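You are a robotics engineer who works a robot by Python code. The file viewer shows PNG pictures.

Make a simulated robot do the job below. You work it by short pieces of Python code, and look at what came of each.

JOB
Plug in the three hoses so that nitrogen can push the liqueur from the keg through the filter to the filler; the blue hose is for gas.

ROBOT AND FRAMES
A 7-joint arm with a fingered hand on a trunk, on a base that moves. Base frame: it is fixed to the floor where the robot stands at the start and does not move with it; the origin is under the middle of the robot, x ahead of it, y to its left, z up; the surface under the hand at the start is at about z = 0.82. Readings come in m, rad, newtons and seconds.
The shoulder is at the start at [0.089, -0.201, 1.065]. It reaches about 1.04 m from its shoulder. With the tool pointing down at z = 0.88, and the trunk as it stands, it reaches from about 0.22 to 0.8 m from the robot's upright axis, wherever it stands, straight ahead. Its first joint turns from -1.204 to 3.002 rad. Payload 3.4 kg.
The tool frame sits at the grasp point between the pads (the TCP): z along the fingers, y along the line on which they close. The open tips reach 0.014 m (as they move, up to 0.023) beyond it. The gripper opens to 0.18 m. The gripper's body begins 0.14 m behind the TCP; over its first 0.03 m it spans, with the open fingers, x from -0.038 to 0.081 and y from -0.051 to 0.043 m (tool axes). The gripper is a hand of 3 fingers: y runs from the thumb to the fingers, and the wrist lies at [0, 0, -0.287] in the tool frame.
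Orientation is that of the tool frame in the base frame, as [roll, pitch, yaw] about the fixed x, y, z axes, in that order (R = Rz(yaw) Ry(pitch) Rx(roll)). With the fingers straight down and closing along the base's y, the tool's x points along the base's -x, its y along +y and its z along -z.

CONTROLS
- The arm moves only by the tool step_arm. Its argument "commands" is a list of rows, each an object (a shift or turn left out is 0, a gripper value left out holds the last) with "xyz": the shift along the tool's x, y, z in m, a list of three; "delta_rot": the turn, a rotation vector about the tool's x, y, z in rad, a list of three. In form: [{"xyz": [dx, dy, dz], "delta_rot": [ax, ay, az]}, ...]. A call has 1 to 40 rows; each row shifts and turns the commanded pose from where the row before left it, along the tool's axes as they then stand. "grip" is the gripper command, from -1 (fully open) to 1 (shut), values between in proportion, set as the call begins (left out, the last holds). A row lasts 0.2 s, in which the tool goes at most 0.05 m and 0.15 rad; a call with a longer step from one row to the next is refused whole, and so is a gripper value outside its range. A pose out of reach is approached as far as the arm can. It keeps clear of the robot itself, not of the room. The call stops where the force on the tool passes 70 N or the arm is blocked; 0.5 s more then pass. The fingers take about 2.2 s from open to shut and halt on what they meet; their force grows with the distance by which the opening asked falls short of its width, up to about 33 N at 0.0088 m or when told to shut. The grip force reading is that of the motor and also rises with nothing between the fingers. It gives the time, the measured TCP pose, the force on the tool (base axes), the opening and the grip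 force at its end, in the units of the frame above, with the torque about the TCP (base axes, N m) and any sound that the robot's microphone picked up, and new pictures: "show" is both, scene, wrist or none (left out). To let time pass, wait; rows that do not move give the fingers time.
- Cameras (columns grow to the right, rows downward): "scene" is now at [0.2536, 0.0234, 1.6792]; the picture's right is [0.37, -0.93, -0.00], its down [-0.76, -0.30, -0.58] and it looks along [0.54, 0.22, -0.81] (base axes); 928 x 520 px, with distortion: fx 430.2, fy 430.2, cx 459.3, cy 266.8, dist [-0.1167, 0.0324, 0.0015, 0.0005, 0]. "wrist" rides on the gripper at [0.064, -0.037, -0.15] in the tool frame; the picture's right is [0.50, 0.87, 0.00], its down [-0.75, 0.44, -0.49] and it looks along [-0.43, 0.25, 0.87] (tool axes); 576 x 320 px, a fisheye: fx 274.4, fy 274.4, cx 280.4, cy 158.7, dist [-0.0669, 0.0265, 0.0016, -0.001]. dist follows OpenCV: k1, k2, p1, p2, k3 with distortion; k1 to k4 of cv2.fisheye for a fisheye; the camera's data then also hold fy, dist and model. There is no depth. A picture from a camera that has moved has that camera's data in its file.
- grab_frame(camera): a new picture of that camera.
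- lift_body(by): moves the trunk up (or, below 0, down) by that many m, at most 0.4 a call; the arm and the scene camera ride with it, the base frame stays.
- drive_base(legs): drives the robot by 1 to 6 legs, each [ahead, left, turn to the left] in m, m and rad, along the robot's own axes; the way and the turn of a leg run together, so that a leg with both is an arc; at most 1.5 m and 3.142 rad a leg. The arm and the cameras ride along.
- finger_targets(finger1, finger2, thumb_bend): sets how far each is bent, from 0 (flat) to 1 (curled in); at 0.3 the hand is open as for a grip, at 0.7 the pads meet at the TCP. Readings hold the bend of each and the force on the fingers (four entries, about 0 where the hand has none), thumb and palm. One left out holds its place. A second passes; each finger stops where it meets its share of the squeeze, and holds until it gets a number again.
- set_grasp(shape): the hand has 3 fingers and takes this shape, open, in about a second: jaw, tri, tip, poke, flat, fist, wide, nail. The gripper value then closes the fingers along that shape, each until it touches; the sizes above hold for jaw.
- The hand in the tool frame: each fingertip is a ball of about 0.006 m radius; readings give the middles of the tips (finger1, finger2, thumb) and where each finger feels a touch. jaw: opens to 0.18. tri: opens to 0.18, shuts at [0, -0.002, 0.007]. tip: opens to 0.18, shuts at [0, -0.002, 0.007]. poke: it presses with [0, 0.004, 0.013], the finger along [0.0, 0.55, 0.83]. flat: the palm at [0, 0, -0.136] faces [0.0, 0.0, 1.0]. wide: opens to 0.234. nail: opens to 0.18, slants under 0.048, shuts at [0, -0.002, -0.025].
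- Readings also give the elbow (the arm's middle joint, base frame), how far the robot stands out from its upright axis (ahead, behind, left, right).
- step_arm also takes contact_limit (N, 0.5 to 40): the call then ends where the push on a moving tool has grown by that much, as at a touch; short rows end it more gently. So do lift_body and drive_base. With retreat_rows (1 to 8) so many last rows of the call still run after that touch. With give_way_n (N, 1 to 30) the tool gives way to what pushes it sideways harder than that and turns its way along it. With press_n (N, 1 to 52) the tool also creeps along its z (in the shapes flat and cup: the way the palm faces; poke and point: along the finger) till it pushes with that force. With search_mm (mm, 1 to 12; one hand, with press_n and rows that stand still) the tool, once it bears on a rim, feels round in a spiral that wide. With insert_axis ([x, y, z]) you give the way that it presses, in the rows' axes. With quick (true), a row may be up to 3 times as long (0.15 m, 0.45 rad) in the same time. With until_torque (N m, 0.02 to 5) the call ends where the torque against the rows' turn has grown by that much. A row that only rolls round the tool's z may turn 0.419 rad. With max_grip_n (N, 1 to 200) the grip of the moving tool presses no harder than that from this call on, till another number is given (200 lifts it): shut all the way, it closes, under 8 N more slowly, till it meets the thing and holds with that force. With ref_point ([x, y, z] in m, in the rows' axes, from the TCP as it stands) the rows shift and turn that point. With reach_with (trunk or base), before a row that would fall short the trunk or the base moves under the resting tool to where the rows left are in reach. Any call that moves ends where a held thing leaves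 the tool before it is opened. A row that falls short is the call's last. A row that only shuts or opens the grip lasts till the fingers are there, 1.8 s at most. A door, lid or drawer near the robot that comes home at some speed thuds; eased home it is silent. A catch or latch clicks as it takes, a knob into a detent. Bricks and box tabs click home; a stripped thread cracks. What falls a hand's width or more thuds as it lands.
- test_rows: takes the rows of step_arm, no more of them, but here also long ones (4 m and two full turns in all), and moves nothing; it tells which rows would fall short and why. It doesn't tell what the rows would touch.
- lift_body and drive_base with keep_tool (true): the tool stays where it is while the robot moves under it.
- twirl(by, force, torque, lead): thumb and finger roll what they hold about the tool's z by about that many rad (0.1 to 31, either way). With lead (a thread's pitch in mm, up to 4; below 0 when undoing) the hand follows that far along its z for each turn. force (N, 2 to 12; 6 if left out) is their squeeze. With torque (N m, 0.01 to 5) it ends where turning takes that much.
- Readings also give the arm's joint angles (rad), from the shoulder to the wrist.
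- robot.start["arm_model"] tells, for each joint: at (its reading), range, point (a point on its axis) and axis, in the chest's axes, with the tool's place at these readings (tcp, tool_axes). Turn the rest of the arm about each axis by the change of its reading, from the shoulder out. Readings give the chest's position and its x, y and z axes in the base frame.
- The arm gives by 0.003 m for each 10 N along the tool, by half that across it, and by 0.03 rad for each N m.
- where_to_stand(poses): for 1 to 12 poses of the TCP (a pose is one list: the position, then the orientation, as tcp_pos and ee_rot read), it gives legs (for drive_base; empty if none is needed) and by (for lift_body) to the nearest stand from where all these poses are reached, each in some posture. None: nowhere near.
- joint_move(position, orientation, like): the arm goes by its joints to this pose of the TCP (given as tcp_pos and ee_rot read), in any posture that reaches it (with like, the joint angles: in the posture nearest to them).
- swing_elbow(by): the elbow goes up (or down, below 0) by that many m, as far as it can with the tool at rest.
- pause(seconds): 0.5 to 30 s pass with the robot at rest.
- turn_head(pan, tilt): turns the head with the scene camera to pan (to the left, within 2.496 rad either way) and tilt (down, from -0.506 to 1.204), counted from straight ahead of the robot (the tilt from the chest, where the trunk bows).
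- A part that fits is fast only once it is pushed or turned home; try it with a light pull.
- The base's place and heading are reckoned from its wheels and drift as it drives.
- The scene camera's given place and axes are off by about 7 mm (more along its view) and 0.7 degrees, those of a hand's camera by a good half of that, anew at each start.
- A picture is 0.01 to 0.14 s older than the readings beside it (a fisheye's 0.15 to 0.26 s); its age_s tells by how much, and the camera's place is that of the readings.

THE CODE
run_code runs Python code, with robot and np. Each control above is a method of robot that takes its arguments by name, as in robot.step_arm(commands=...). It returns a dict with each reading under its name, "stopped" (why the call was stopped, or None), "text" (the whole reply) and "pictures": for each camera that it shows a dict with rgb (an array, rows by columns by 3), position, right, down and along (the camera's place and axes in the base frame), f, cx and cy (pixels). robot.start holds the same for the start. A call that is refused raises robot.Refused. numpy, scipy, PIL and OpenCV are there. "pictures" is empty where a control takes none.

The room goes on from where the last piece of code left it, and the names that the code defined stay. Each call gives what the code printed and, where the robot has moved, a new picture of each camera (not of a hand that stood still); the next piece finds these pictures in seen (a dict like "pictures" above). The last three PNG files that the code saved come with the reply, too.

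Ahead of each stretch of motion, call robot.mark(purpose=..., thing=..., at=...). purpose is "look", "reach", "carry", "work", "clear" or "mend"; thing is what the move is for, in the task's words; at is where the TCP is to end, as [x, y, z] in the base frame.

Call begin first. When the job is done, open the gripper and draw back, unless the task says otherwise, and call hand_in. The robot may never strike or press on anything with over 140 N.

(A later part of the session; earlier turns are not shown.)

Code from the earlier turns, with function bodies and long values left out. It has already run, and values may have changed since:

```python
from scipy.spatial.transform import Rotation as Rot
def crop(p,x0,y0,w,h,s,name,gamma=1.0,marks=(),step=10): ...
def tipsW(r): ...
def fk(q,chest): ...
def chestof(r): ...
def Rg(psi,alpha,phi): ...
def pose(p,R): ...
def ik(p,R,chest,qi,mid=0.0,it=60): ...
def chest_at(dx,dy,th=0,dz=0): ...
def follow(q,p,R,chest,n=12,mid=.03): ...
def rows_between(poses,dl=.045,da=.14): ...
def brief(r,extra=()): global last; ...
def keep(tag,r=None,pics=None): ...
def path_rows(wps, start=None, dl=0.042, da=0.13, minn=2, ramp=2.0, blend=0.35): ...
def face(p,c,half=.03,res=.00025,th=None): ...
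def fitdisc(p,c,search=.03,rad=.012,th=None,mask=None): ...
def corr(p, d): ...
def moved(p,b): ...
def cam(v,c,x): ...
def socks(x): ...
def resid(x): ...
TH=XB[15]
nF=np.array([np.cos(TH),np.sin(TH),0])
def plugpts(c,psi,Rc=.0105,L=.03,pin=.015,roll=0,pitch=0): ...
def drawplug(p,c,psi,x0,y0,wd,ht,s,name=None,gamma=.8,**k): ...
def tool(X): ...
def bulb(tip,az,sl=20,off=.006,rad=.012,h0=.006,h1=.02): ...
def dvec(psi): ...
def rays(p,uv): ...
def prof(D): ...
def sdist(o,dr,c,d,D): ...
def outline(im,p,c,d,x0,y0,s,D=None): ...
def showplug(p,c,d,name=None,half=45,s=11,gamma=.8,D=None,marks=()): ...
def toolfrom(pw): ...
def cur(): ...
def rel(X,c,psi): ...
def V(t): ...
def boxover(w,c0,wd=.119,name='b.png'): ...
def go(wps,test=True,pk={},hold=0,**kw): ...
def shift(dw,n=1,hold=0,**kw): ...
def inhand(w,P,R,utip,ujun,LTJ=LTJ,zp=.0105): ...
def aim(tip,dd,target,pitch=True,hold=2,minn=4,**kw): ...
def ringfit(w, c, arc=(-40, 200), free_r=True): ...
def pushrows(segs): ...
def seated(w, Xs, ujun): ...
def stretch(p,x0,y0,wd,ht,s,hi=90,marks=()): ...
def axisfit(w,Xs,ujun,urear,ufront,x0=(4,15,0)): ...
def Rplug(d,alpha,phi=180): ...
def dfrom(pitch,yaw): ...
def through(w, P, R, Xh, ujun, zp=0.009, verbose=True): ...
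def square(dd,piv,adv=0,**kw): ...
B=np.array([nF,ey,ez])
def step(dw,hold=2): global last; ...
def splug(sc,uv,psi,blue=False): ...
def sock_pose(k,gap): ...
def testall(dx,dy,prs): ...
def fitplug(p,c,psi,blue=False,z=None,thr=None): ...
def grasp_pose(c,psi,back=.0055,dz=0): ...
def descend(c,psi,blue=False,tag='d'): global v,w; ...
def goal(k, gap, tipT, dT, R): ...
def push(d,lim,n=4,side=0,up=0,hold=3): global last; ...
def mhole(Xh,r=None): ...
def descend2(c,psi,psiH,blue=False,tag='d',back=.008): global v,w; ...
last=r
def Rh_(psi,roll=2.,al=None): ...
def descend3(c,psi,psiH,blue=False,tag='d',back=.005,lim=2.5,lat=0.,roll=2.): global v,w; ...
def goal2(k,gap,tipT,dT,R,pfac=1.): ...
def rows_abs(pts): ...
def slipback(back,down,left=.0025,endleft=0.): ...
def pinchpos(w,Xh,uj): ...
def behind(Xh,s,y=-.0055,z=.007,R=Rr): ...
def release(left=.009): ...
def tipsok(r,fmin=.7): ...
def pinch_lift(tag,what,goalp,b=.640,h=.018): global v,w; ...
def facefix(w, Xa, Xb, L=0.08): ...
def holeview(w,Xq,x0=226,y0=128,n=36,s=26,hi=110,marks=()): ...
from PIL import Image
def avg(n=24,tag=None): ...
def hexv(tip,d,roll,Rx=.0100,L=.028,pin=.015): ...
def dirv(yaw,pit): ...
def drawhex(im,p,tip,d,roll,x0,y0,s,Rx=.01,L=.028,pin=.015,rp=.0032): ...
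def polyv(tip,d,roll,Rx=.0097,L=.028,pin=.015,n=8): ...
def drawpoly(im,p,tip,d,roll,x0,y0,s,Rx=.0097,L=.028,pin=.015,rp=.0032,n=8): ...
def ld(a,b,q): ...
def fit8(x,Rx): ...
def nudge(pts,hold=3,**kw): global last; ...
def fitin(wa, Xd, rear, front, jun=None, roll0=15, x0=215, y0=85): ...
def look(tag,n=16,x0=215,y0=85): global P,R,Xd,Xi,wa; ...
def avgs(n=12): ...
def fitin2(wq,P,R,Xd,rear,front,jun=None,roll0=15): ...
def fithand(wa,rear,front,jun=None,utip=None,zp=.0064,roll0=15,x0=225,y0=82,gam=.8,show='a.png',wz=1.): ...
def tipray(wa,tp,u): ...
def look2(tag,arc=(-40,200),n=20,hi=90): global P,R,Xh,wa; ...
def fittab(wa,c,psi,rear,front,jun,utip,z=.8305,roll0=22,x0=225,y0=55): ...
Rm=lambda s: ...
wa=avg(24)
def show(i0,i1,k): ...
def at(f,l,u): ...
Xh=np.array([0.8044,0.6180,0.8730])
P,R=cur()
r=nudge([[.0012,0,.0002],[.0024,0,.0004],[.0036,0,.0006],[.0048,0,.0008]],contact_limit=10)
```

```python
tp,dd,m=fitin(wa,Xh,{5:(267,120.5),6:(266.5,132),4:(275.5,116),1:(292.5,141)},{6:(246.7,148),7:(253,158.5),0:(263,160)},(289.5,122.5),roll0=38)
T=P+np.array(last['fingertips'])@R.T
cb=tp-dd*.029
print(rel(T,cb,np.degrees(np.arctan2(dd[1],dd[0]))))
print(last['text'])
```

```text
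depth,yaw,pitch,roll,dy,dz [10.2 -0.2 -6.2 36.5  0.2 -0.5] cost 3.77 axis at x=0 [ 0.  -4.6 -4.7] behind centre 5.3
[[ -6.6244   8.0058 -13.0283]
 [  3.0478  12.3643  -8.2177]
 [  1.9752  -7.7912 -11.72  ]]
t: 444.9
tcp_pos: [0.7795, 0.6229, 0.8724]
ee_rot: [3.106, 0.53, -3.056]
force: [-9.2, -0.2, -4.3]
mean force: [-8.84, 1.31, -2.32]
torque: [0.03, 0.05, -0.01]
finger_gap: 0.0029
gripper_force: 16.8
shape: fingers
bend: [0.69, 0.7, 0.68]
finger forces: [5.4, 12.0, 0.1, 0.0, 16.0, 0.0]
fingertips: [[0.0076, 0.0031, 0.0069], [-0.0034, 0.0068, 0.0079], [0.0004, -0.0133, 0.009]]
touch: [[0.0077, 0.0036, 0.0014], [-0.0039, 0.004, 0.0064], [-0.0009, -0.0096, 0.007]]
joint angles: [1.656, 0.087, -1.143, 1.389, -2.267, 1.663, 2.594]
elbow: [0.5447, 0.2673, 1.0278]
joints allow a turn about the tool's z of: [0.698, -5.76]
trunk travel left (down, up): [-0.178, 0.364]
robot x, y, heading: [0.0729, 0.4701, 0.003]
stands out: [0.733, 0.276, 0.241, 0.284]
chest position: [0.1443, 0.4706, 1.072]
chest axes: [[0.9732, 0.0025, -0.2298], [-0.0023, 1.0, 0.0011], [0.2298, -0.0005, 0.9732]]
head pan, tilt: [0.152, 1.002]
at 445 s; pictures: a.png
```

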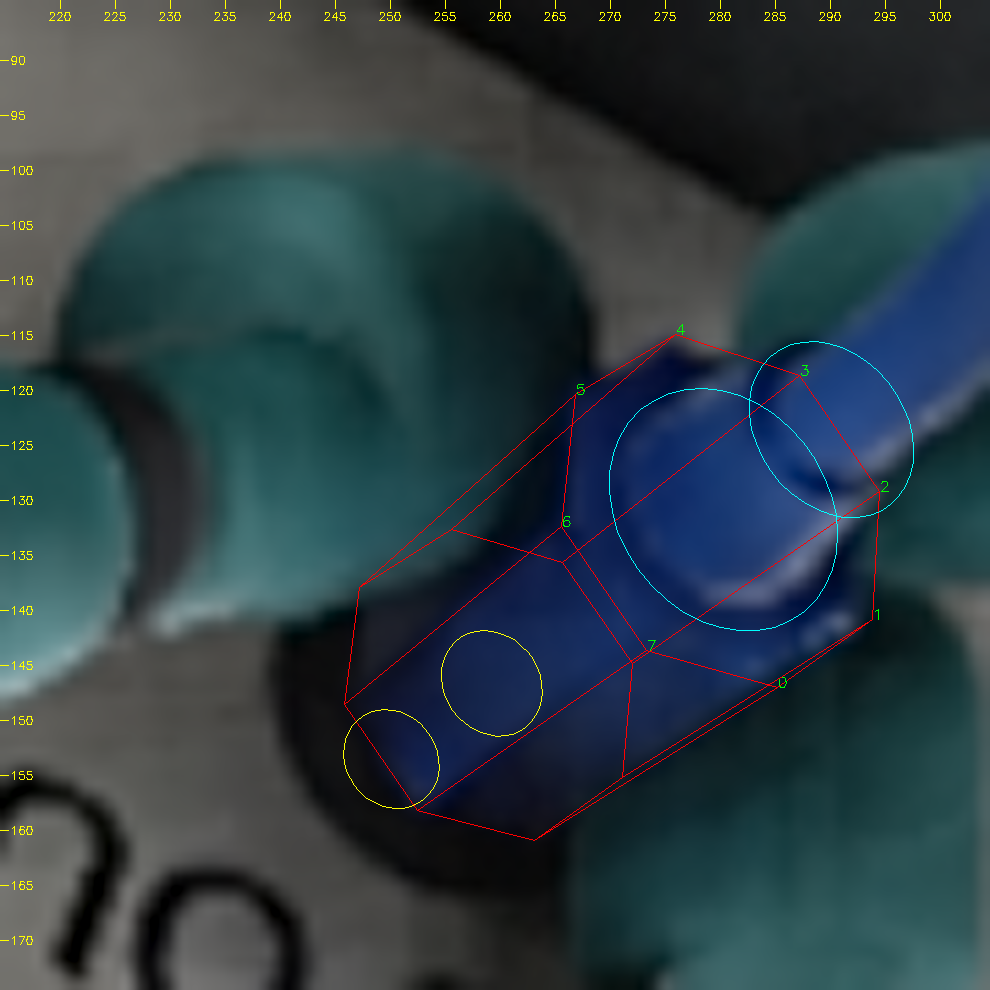

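```python
Xh=np.array([0.8044,0.6180,0.8733])
def gripose(roll,behind,yT,zT,depth=10.3,yaw=4.,al=31):
    Q=Rot.from_rotvec(nF*np.radians(roll)).as_matrix()
    Rn=Q@Rh_(np.degrees(TH)+yaw,0,al)
    mp=Xh+nF*(depth-29-behind)*1e-3
    return mp-Rn@np.array([0,yT,zT])*1e-3,Rn
for roll in(20,-20):
    p1,R1=gripose(2,7,-13.5,-1);p2,R2=gripose(roll,12,-13,4.5)
    print(roll,(B@(Xh-p2)*1e3).round(1),robot.test_rows(commands=path_rows([(p1,R1),(p2,R2)],dl=.004,da=.06,ramp=1))['text'])
print(Rh_(np.degrees(TH)+4,0,31))
```

```text
20 [ 33.9 -10.7  -8. ] every row is in reach
fingertips at the last pose, as now bent (base frame): [[0.769, 0.632, 0.878], [0.78, 0.635, 0.885], [0.778, 0.617, 0.876]]
-20 [ 33.9 -13.4   0.8] every row is in reach
fingertips at the last pose, as now bent (base frame): [[0.769, 0.628, 0.867], [0.78, 0.635, 0.87], [0.778, 0.615, 0.875]]
[[-0.8532 -0.0956  0.5127]
 [-0.0819  0.9954  0.0492]
 [-0.515   0.     -0.8572]]
at 445 s; pictures: scene, wrist
```

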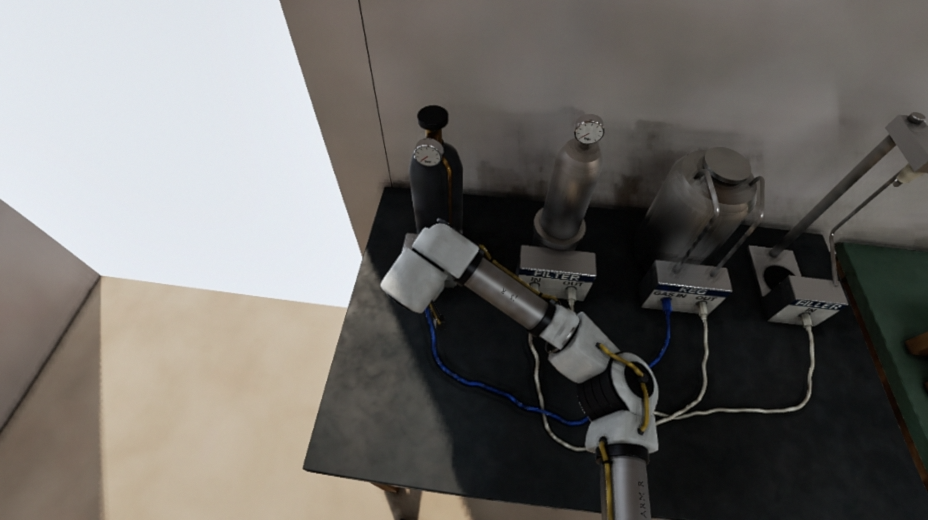

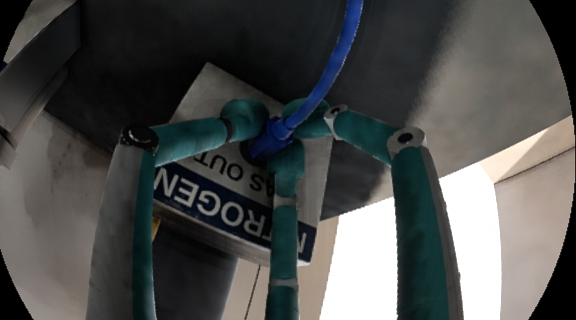

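```python
p1,R1=gripose(2,7,-13.5,-1.5);p2,R2=gripose(20,12,-13,4.5)
robot.mark(purpose="mend",thing="blue hose plug (grip on its flats)",at=[float(x) for x in p2])
r=robot.finger_targets(thumb_bend=.59);brief(r)
P,R=cur();print((B@(Xh-P)*1e3).round(1))
r=go([(p1,R1),(p2,R2)],pk=dict(dl=.004,da=.07,ramp=1,blend=.25),hold=2)
look2('n2p',arc=(-10,150),n=12,hi=55)
Image.fromarray(crop(wa,215,85,90,90,11,None,.45,step=5)).save('a.png')
```

```text
{'stopped': None, 't': 446.3, 'tcp_pos': [0.7835, 0.6272, 0.8762], 'ee_rot': [3.102, 0.539, -3.053], 'force': [-1.6, 8.8, -1.5], 'torque': [0.04, 0.02, 0.06], 'finger_gap': 0.0225, 'gripper_force': 5.1, 'bend': [0.7, 0.7, 0.59], 'finger forces': [0.1, 9.7, 0.0, 0.1, 0.0, 0.1], 'fingertips': [[0.0051, 0.0029, 0.0081], [-0.007, 0.0021, 0.008], [0.0001, -0.034, 0.0078]], 'joint angles': [1.658, 0.084, -1.14, 1.386, -2.269, 1.655, 2.588]}
  + mean force [-4.48, 6.96, -2.47]
  + touch [None, [-0.0065, -0.0017, 0.0068], None]
[ 20.7 -10.5  -1.2]
{'stopped': None, 't': 448.6, 'tcp_pos': [0.7723, 0.6225, 0.8837], 'ee_rot': [2.742, 0.535, 3.027], 'force': [-1.0, 3.4, 2.1], 'torque': [0.01, 0.0, 0.01], 'finger_gap': 0.0215, 'gripper_force': 1.8, 'bend': [0.7, 0.69, 0.59], 'finger forces': [3.9, 0.0, 0.0, 0.1, 0.0, 0.0], 'fingertips': [[0.0039, 0.003, 0.0057], [-0.0057, 0.0032, 0.0112], [0.0001, -0.034, 0.0078]], 'joint angles': [1.524, 0.239, -1.016, 1.585, -2.232, 1.491, 2.7]}
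  + mean force [-1.37, 2.45, 1.53]
  + touch [[0.003, -0.0003, 0.0073], None, None]
  + joints allow a turn about the tool's z of [0.698, -5.934]
rows 8 err mm [ 2.0852 -5.3322  2.3952] deg [-0.3662 -0.3203 -0.2573]
ring [-0.1185 -1.2896 11.696 ] 26 inl 21 px [251.2004 141.0686]
ring [-0.1312 -0.2018 11.9407] 26 inl 22 px [251.3756 140.8475]
hole px [251.38 140.85] TCP-face [ 32.7  -4.2 -11.1]
at 449 s; pictures: scene, wrist, b.png, a.png
```

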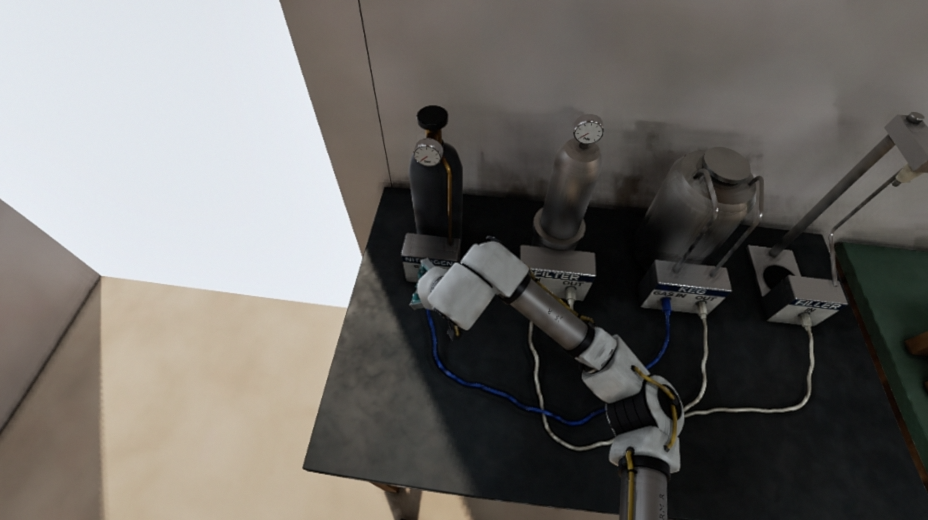

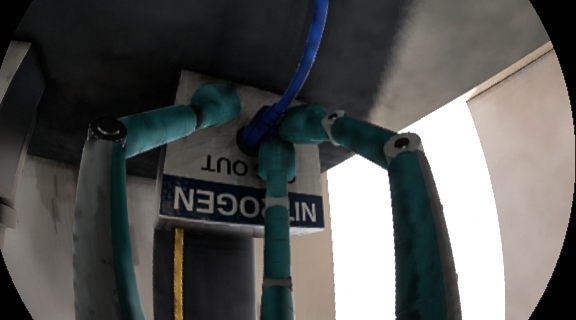

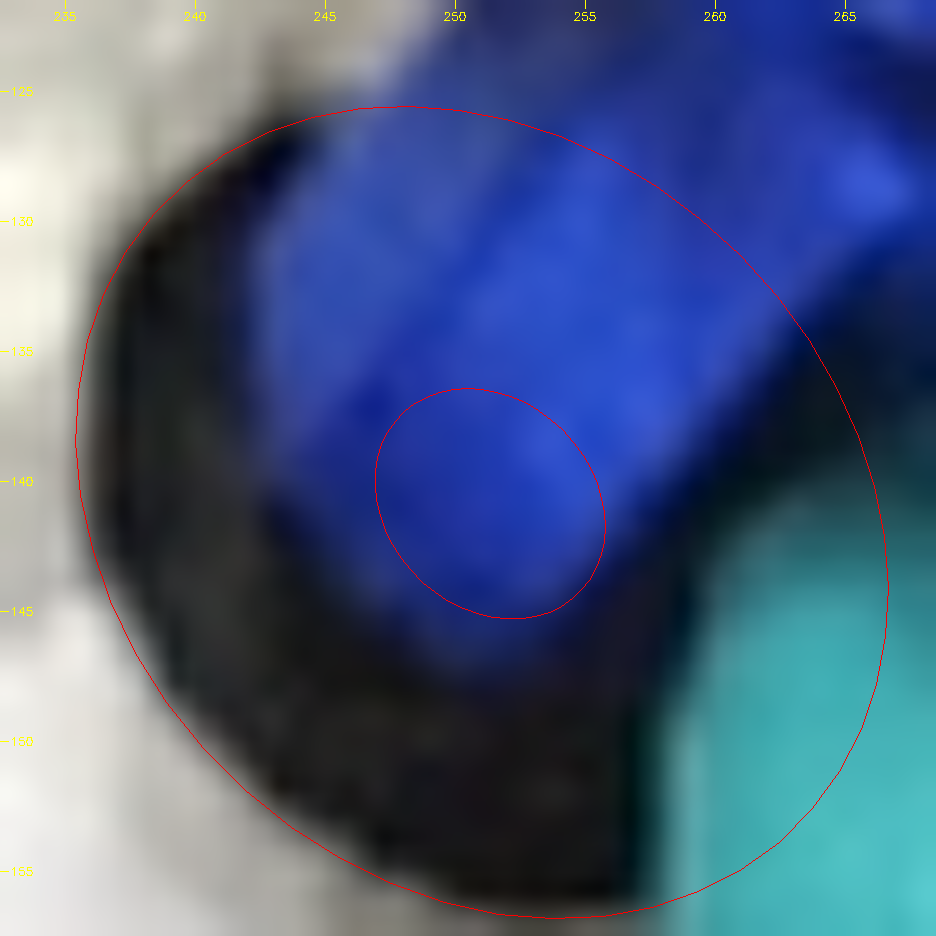

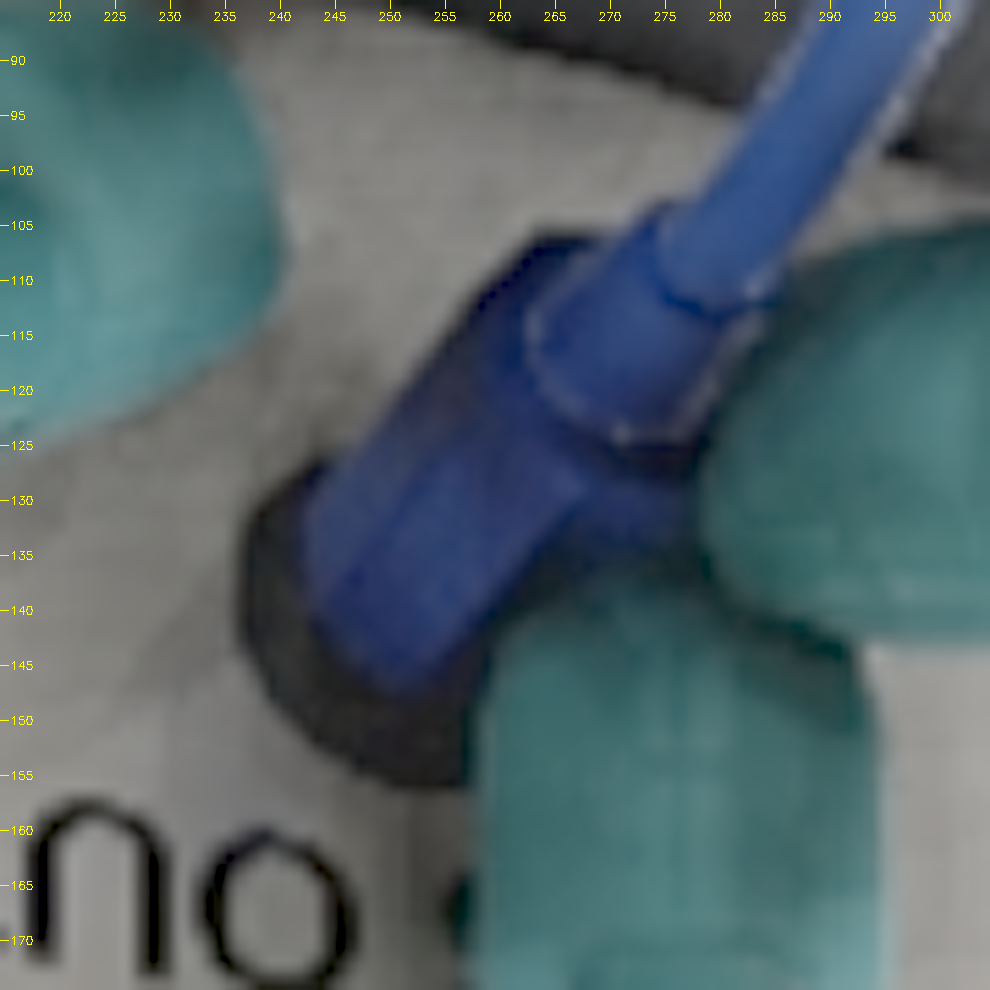

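```python
p2,R2=gripose(20,12.5,-13.3,4.5)
r=go([(p2,R2)],pk=dict(dl=.003,da=.07,ramp=1),hold=2)
look2('n2q',arc=(-10,150),n=16,hi=55)
Image.fromarray(crop(wa,215,85,90,90,11,None,.45,step=5)).save('a.png')
```

```text
{'stopped': None, 't': 449.9, 'tcp_pos': [0.7707, 0.6275, 0.8796], 'ee_rot': [2.733, 0.525, 3.019], 'force': [0.3, -0.4, -0.8], 'torque': [-0.01, 0.01, 0.0], 'finger_gap': 0.0201, 'gripper_force': 0.0, 'bend': [0.7, 0.7, 0.59], 'finger forces': [0.0, 0.1, 0.1, 0.0, 0.0, 0.1], 'fingertips': [[0.0062, 0.0036, 0.0081], [-0.0056, 0.003, 0.0072], [0.0002, -0.0316, 0.0078]], 'joint angles': [1.52, 0.225, -1.018, 1.576, -2.236, 1.489, 2.709]}
  + mean force [0.33, 0.07, 0.11]
  + joints allow a turn about the tool's z of [0.698, -5.934]
rows 4 err mm [ 1.0197 -0.8495 -0.3157] deg [ 0.1417  0.1978 -0.4548]
ring [-0.5709  0.7731 12.2799] 26 inl 23 px [243.3028 143.1111]
ring [-0.009  -0.0282 12.2594] 26 inl 25 px [243.3156 143.0767]
hole px [243.32 143.08] TCP-face [ 32.3 -10.4  -8.1]
at 450 s; pictures: scene, wrist, b.png, a.png
```

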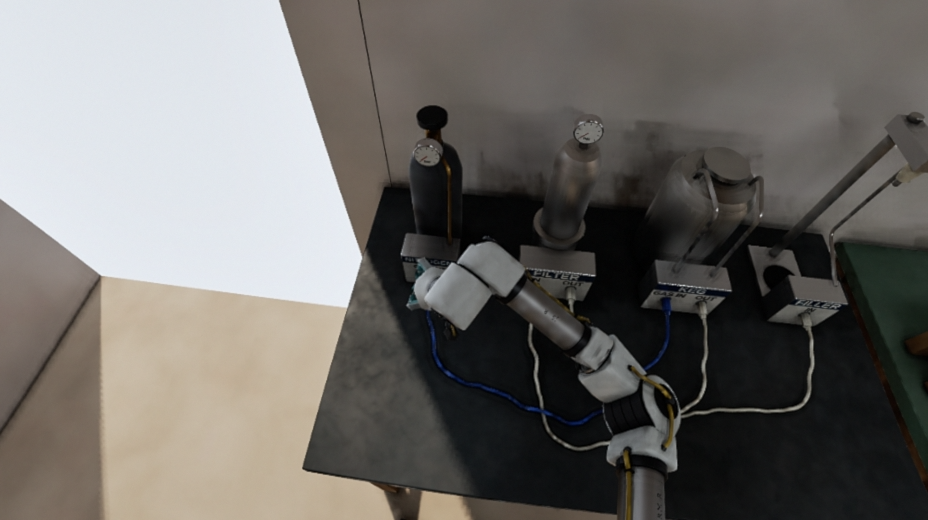

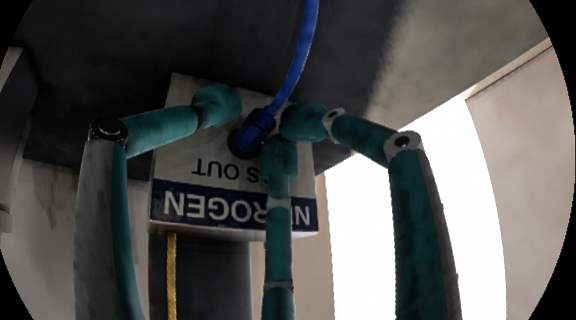

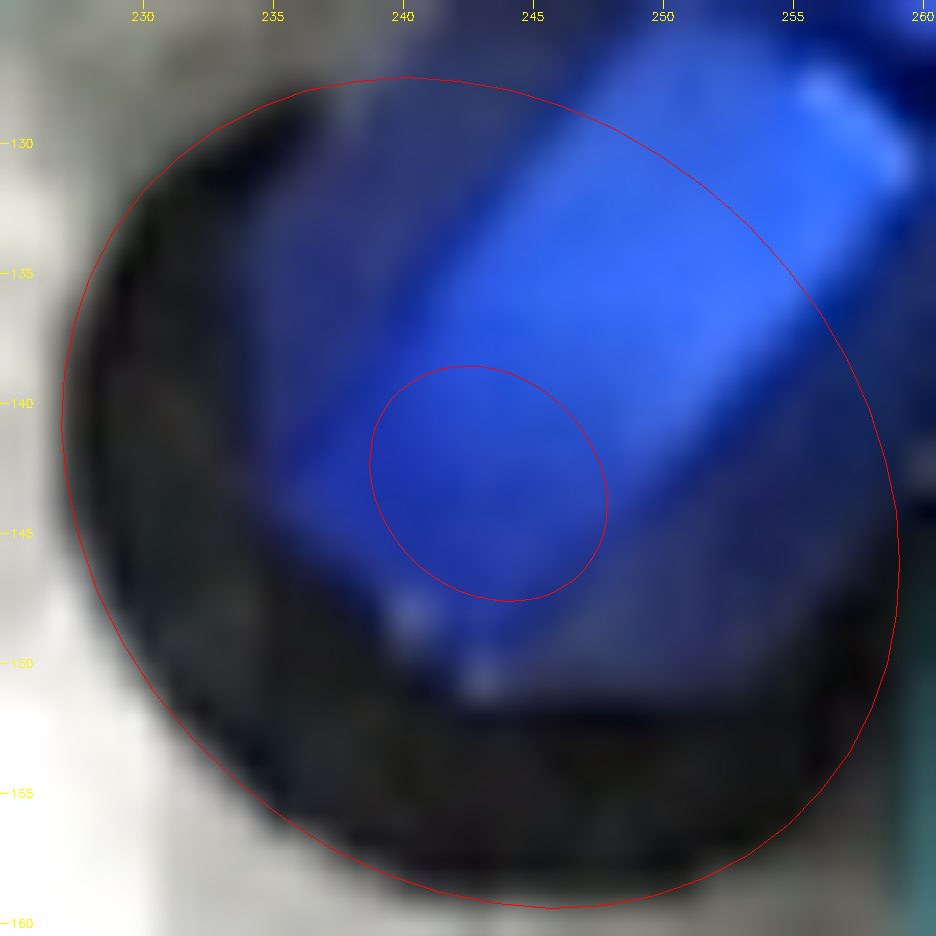

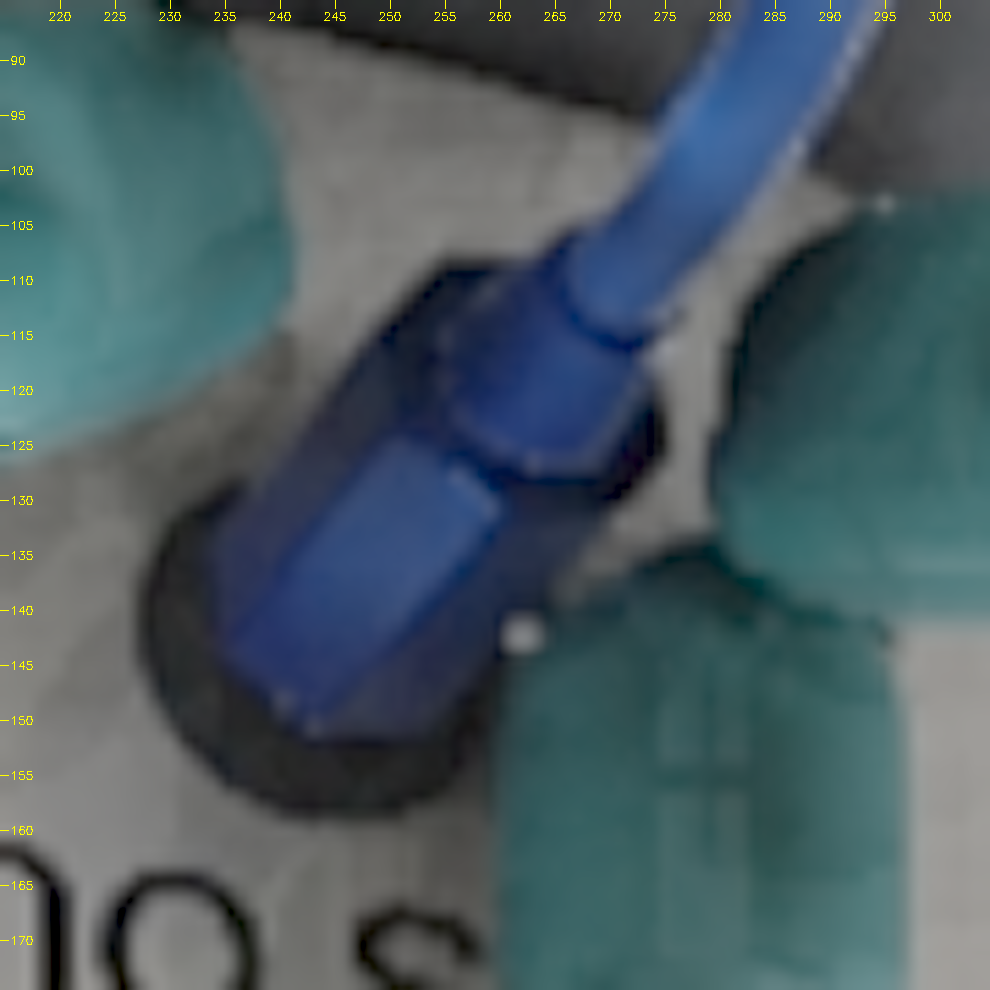

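```python
tp,dd,m=fitin(wa,Xh,{4:(255,108.5),6:(251.3,123.8),7:(260.5,131),0:(270,131.5),1:(275,124.5)},{5:(233.7,134),6:(234.7,144.3),7:(242.7,151.5),0:(253.5,151.5)},(271,110),roll0=35)
T=P+np.array(last['fingertips'])@R.T
cb=tp-dd*.029
Q=Rot.from_rotvec(nF*np.radians(20)).as_matrix();B2=B@Q.T
print((T-cb)@B2.T*1e3)
```

```text
depth,yaw,pitch,roll,dy,dz [11.2  1.7  1.5 32.8  0.3 -0.6] cost 7.85 axis at x=0 [  0.  -13.8   6. ] behind centre 10.5
[[-15.8358  16.6789  -5.1146]
 [ -6.1678  16.676    1.7367]
 [ -8.6306 -18.142   -1.8408]]
at 450 s; pictures: a.png
```

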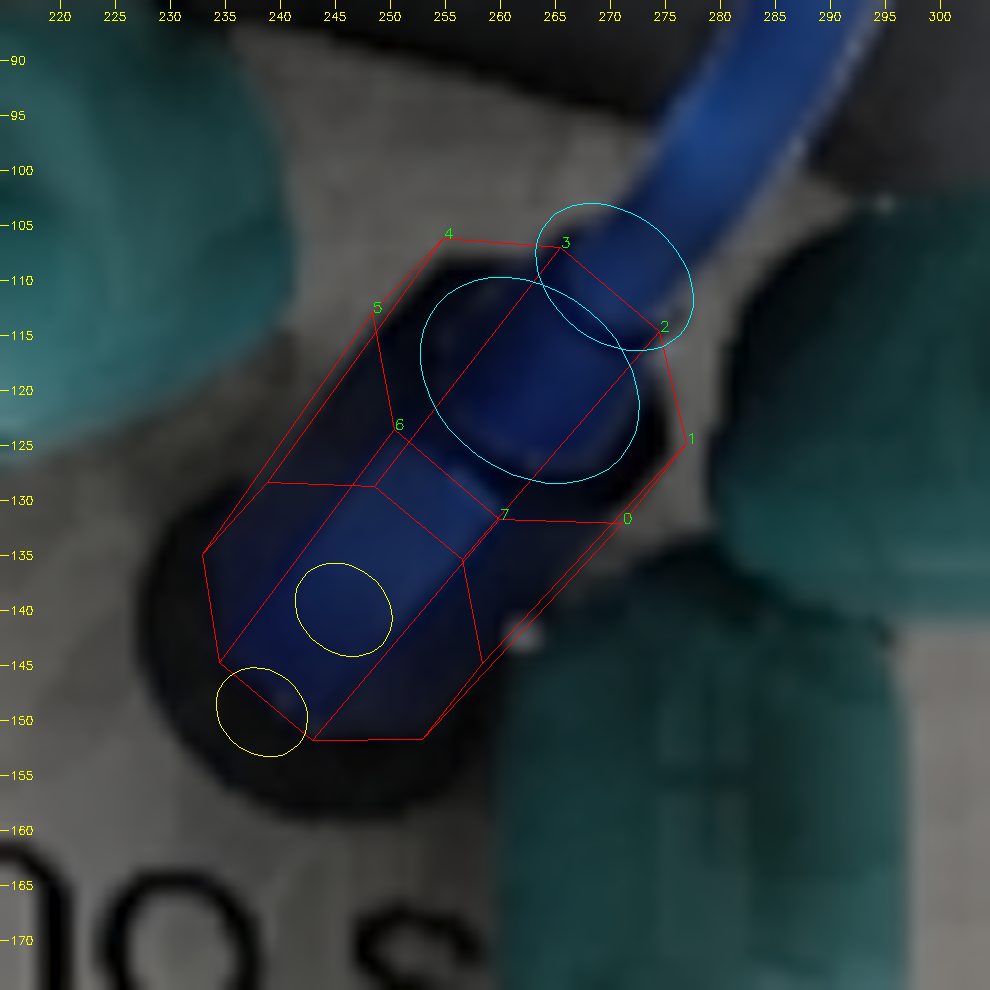

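```python
def nudge2(pts,**kw):
    r=nudge([B@(B2.T@(np.array(p,float)*1e-3)) for p in pts],**kw)
    F=np.array(r.get('mean force',r['force']));M=np.array(r['torque'])-np.cross(Xh-np.array(r['tcp_pos']),F)
    print(' rolled: hole-TCP',(B2@(Xh-np.array(r['tcp_pos']))*1e3).round(1),'F',(B2@F).round(1),'M',(B2@M).round(3),'touch',r.get('touch'))
    return r
Pa=np.array(last['tcp_pos'])
r=nudge2([[-.8,-1.3,-.2],[-1.5,-2.6,-.4]],hold=1)
r=robot.finger_targets(thumb_bend=.69);brief(r)
robot.mark(purpose="work",thing="press blue hose plug home in NITROGEN GAS OUT",at=[float(x) for x in Pa+nF*.006])
r=nudge2([[.3,-3,0],[1,-5,0],[2,-5.6,0]],contact_limit=12)
look2('n2r',arc=(-10,120),n=12,hi=55)
Image.fromarray(crop(wa,215,85,90,90,11,None,.45,step=5)).save('a.png')
```

```text
pos [-1.9 -1.7 -0.9] F [ 0.1  0.5 -0.1] T [0.01, -0.04, 0.01] ff [0.0, 0.0, 0.0, 0.0, 0.0, 0.1] tips [[6.2, 3.6, 8.1], [-5.3, 4.0, 8.2], [0.2, -31.6, 7.2]] None None
 rolled: hole-TCP [35.4 -9.5 -3.1] F [ 0.1  0.4 -0.3] M [ 0.005 -0.043  0.007] touch None
{'stopped': None, 't': 451.7, 'tcp_pos': [0.7687, 0.6214, 0.8785], 'ee_rot': [2.739, 0.522, 3.02], 'force': [-1.8, -6.1, 0.8], 'torque': [-0.11, 0.02, -0.02], 'finger_gap': 0.0061, 'gripper_force': 14.7, 'bend': [0.69, 0.68, 0.69], 'finger forces': [0.4, 10.6, 0.1, 0.0, 18.7, 0.1], 'fingertips': [[0.006, 0.0064, 0.0073], [-0.0066, 0.008, 0.0072], [0.0001, -0.0146, 0.0099]], 'joint angles': [1.515, 0.236, -1.018, 1.588, -2.236, 1.494, 2.712]}
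  + mean force [-1.16, -2.82, -0.08]
  + touch [[0.0008, 0.0042, 0.0102], [-0.006, 0.0052, 0.0101], [-0.001, -0.0117, 0.0091]]
pos [-2.9 -7.6 -2.8] F [-2.6 -0.5  0.8] T [-0.04, 0.02, 0.05] ff [1.0, 14.7, 0.1, 0.0, 18.5, 0.1] tips [[5.9, 5.4, 8.0], [-7.4, 9.5, 7.9], [0.2, -13.1, 10.1]] None None
 rolled: hole-TCP [36.3 -3.3 -3.3] F [-2.6 -0.2  0.9] M [-0.036  0.06   0.054] touch [[0.0013, 0.0045, 0.0092], [-0.0066, 0.006, 0.0106], [-0.0015, -0.0105, 0.0095]]
ring [ 0.3005 -0.2292 11.9368] 22 inl 21 px [252.7374 152.3219]
ring [ 0.1336 -0.0302 11.9325] 22 inl 19 px [252.563  152.2499]
hole px [252.56 152.25] TCP-face [34.9 -2.2 -3.9]
at 454 s; pictures: scene, wrist, b.png, a.png
```

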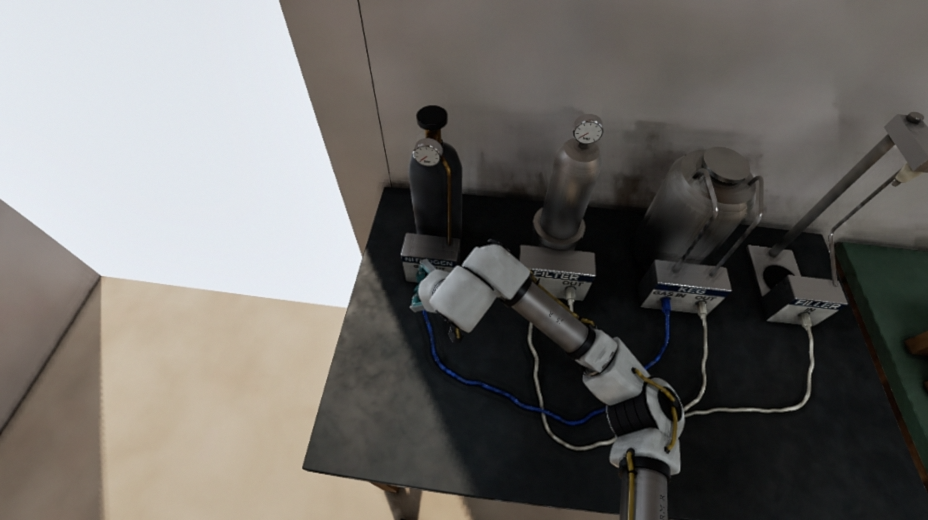

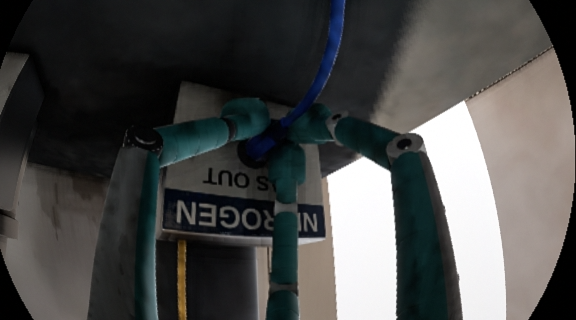

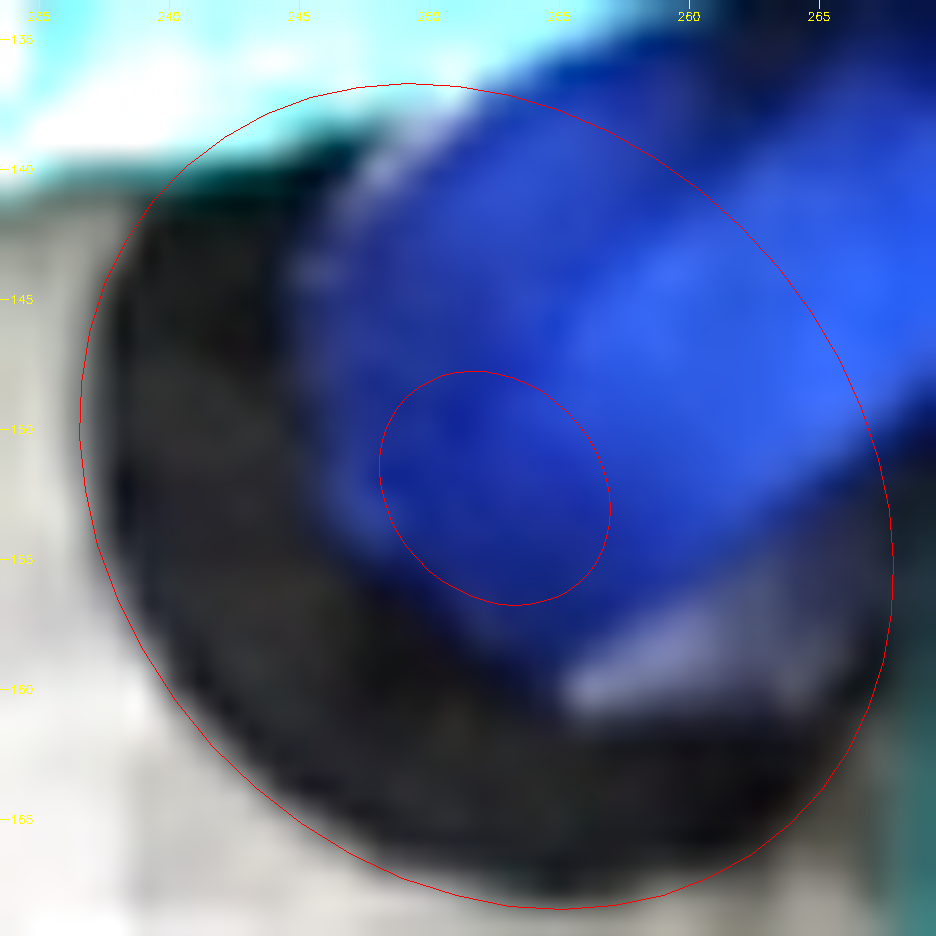

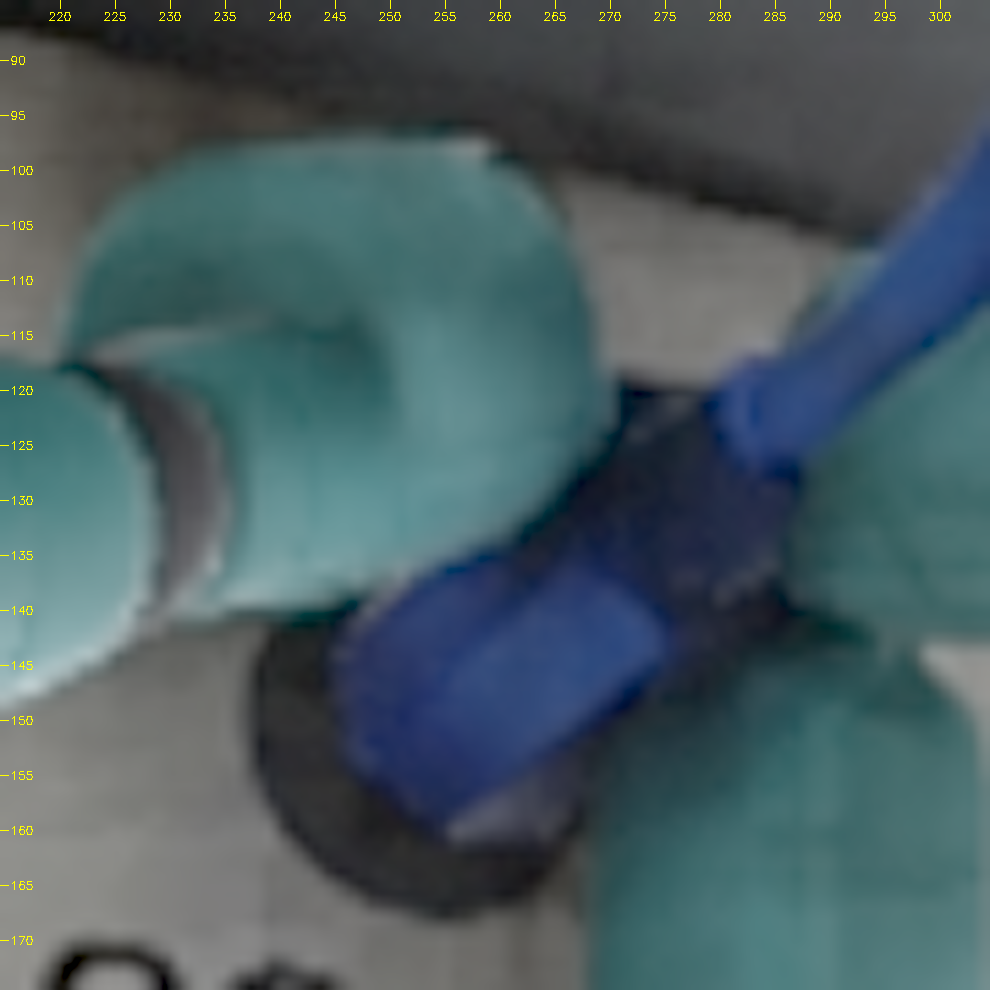

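```python
r=nudge2([[1.2,-.3,.1],[2.4,-.6,.2],[3.6,-.8,.3],[4.8,-.9,.4]],contact_limit=14)
look2('n2s',arc=(-10,120),n=12,hi=55)
Image.fromarray(crop(wa,215,85,90,90,11,None,.45,step=5)).save('a.png')
```

```text
pos [ 0.9 -7.9 -3.6] F [-9.5 -0.4  0.3] T [0.01, 0.09, 0.02] ff [3.4, 14.7, 0.0, 0.1, 17.9, 0.0] tips [[6.5, 2.9, 6.8], [-5.4, 8.2, 7.9], [0.3, -14.8, 8.3]] None None
 rolled: hole-TCP [32.5 -3.2 -2.8] F [-9.5 -0.2  0.4] M [0.014 0.078 0.026] touch [[0.0032, 0.0028, 0.009], [-0.005, 0.0053, 0.0083], [0.0002, -0.0118, 0.0079]]
ring [-0.0769 -0.5822 12.6478] 22 inl 20 px [254.0493 149.9623]
ring [ 0.083   0.0533 12.6152] 22 inl 22 px [253.9403 150.0112]
hole px [253.94 150.01] TCP-face [32.1 -2.4 -4.5]
at 455 s; pictures: scene, wrist, b.png, a.png
```

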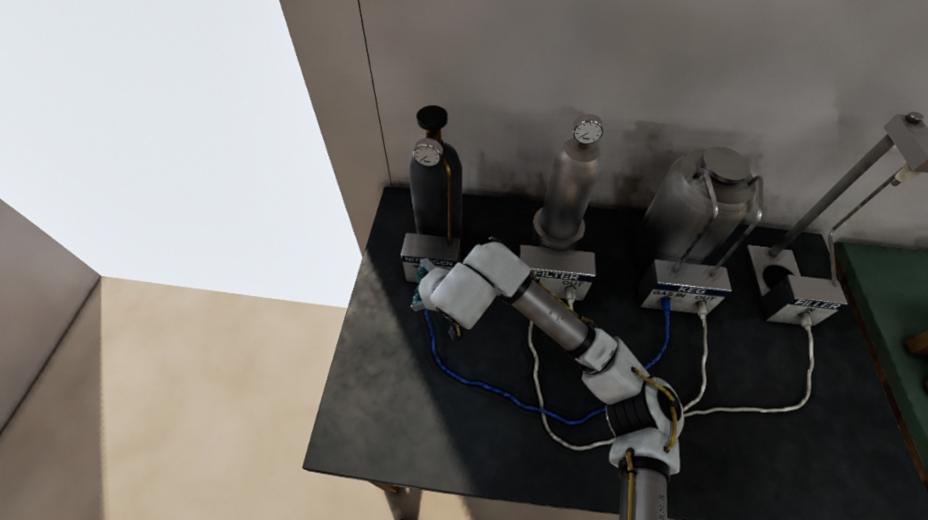

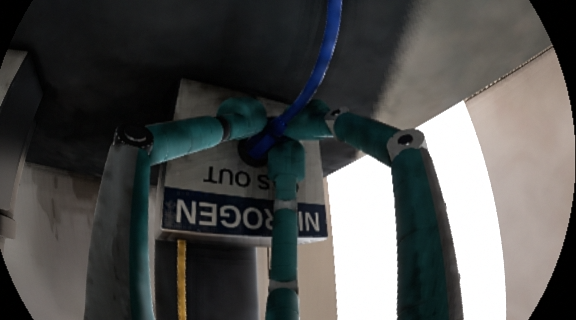

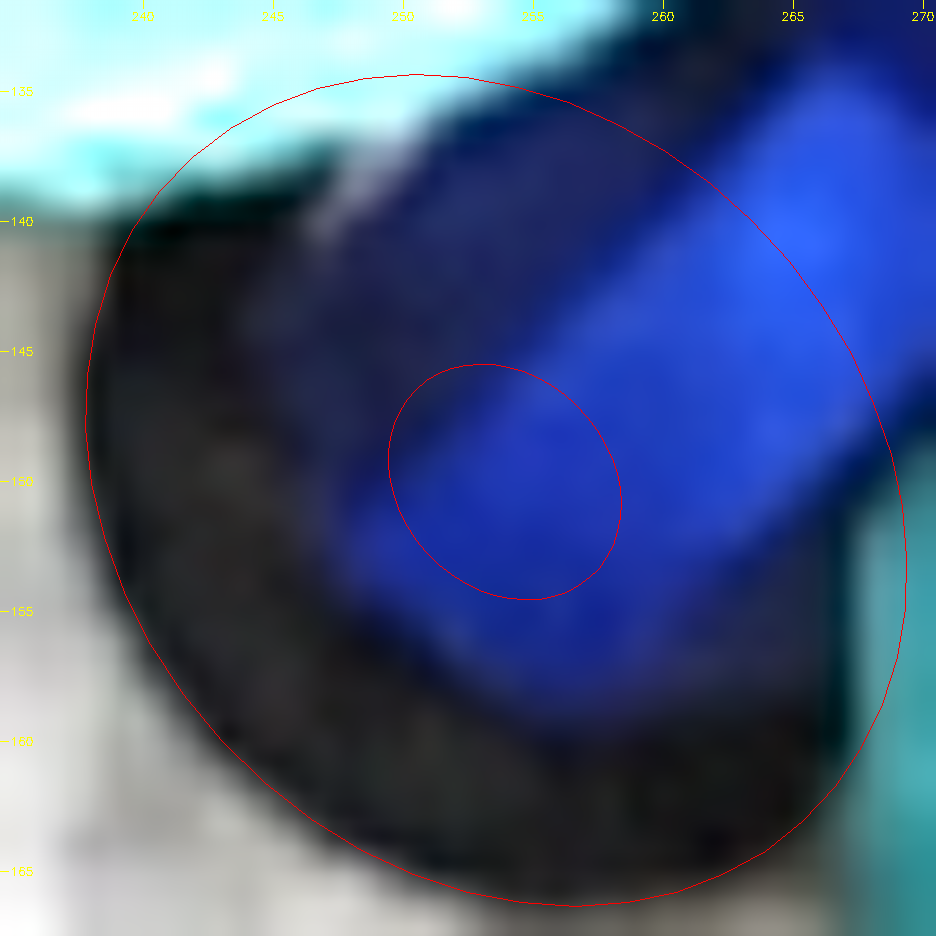

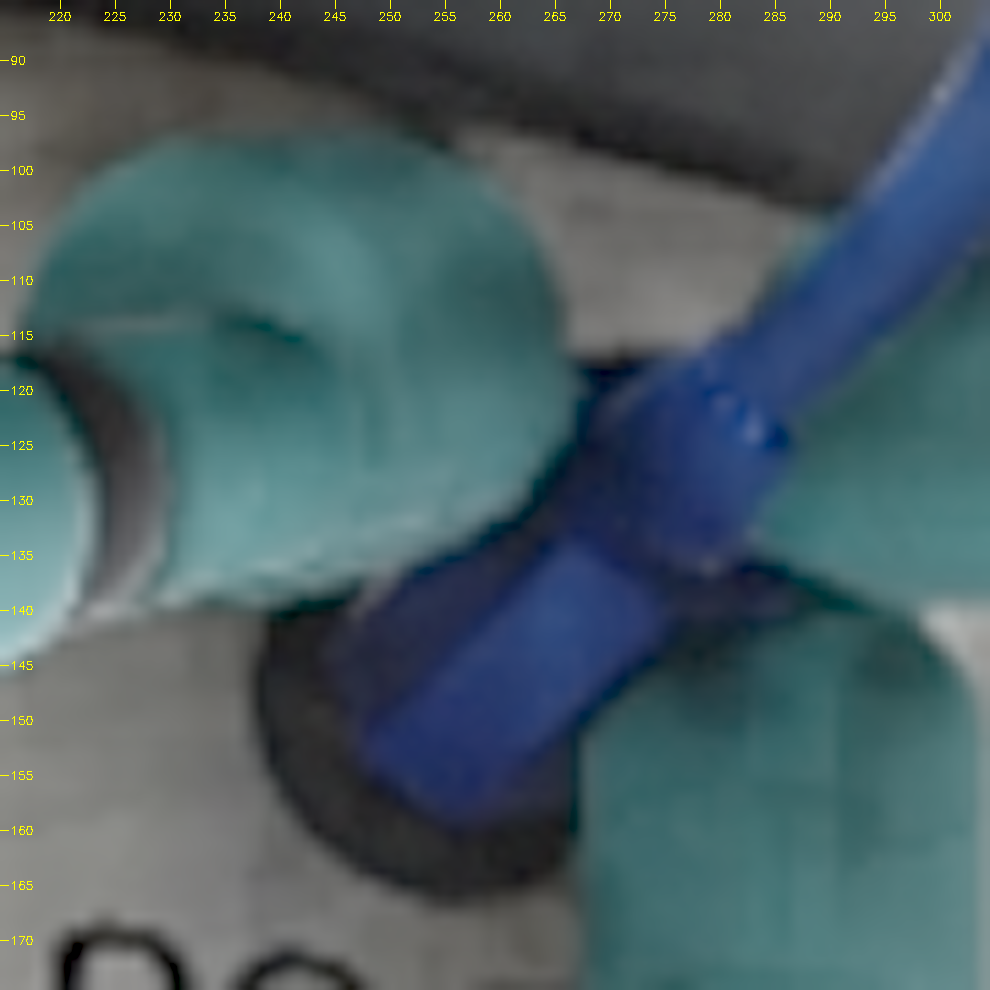

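```python
r=nudge2([[1.1,-.1,.5],[2.2,-.2,.9],[3.3,-.3,1.2],[4.4,-.4,1.3]],contact_limit=12)
look2('n2t',arc=(-10,120),n=12,hi=55)
Image.fromarray(crop(wa,215,85,90,90,11,None,.45,step=5)).save('a.png')
```

```text
pos [ 5.7 -8.4 -1.4] F [-9.6 -0.9 -0.1] T [0.02, 0.04, 0.02] ff [3.8, 14.5, 0.1, 0.0, 19.1, 0.0] tips [[6.0, 5.4, 8.2], [-6.8, 9.1, 7.9], [0.5, -14.0, 9.1]] None snap
 rolled: hole-TCP [27.8 -3.7 -5.5] F [-9.6 -0.9  0.2] M [ 0.027 -0.003  0.065] touch [[0.0032, 0.0036, 0.0099], [-0.0059, 0.0065, 0.0111], [-0.0007, -0.0109, 0.0104]]
ring [-0.4228  1.4899 11.8913] 19 inl 17 px [257.049  147.3568]
ring [-0.0127 -0.0502 11.9289] 19 inl 19 px [257.0653 147.2938]
hole px [257.07 147.29] TCP-face [28.5 -1.6 -5.1]
at 457 s; pictures: scene, wrist, b.png, a.png
```

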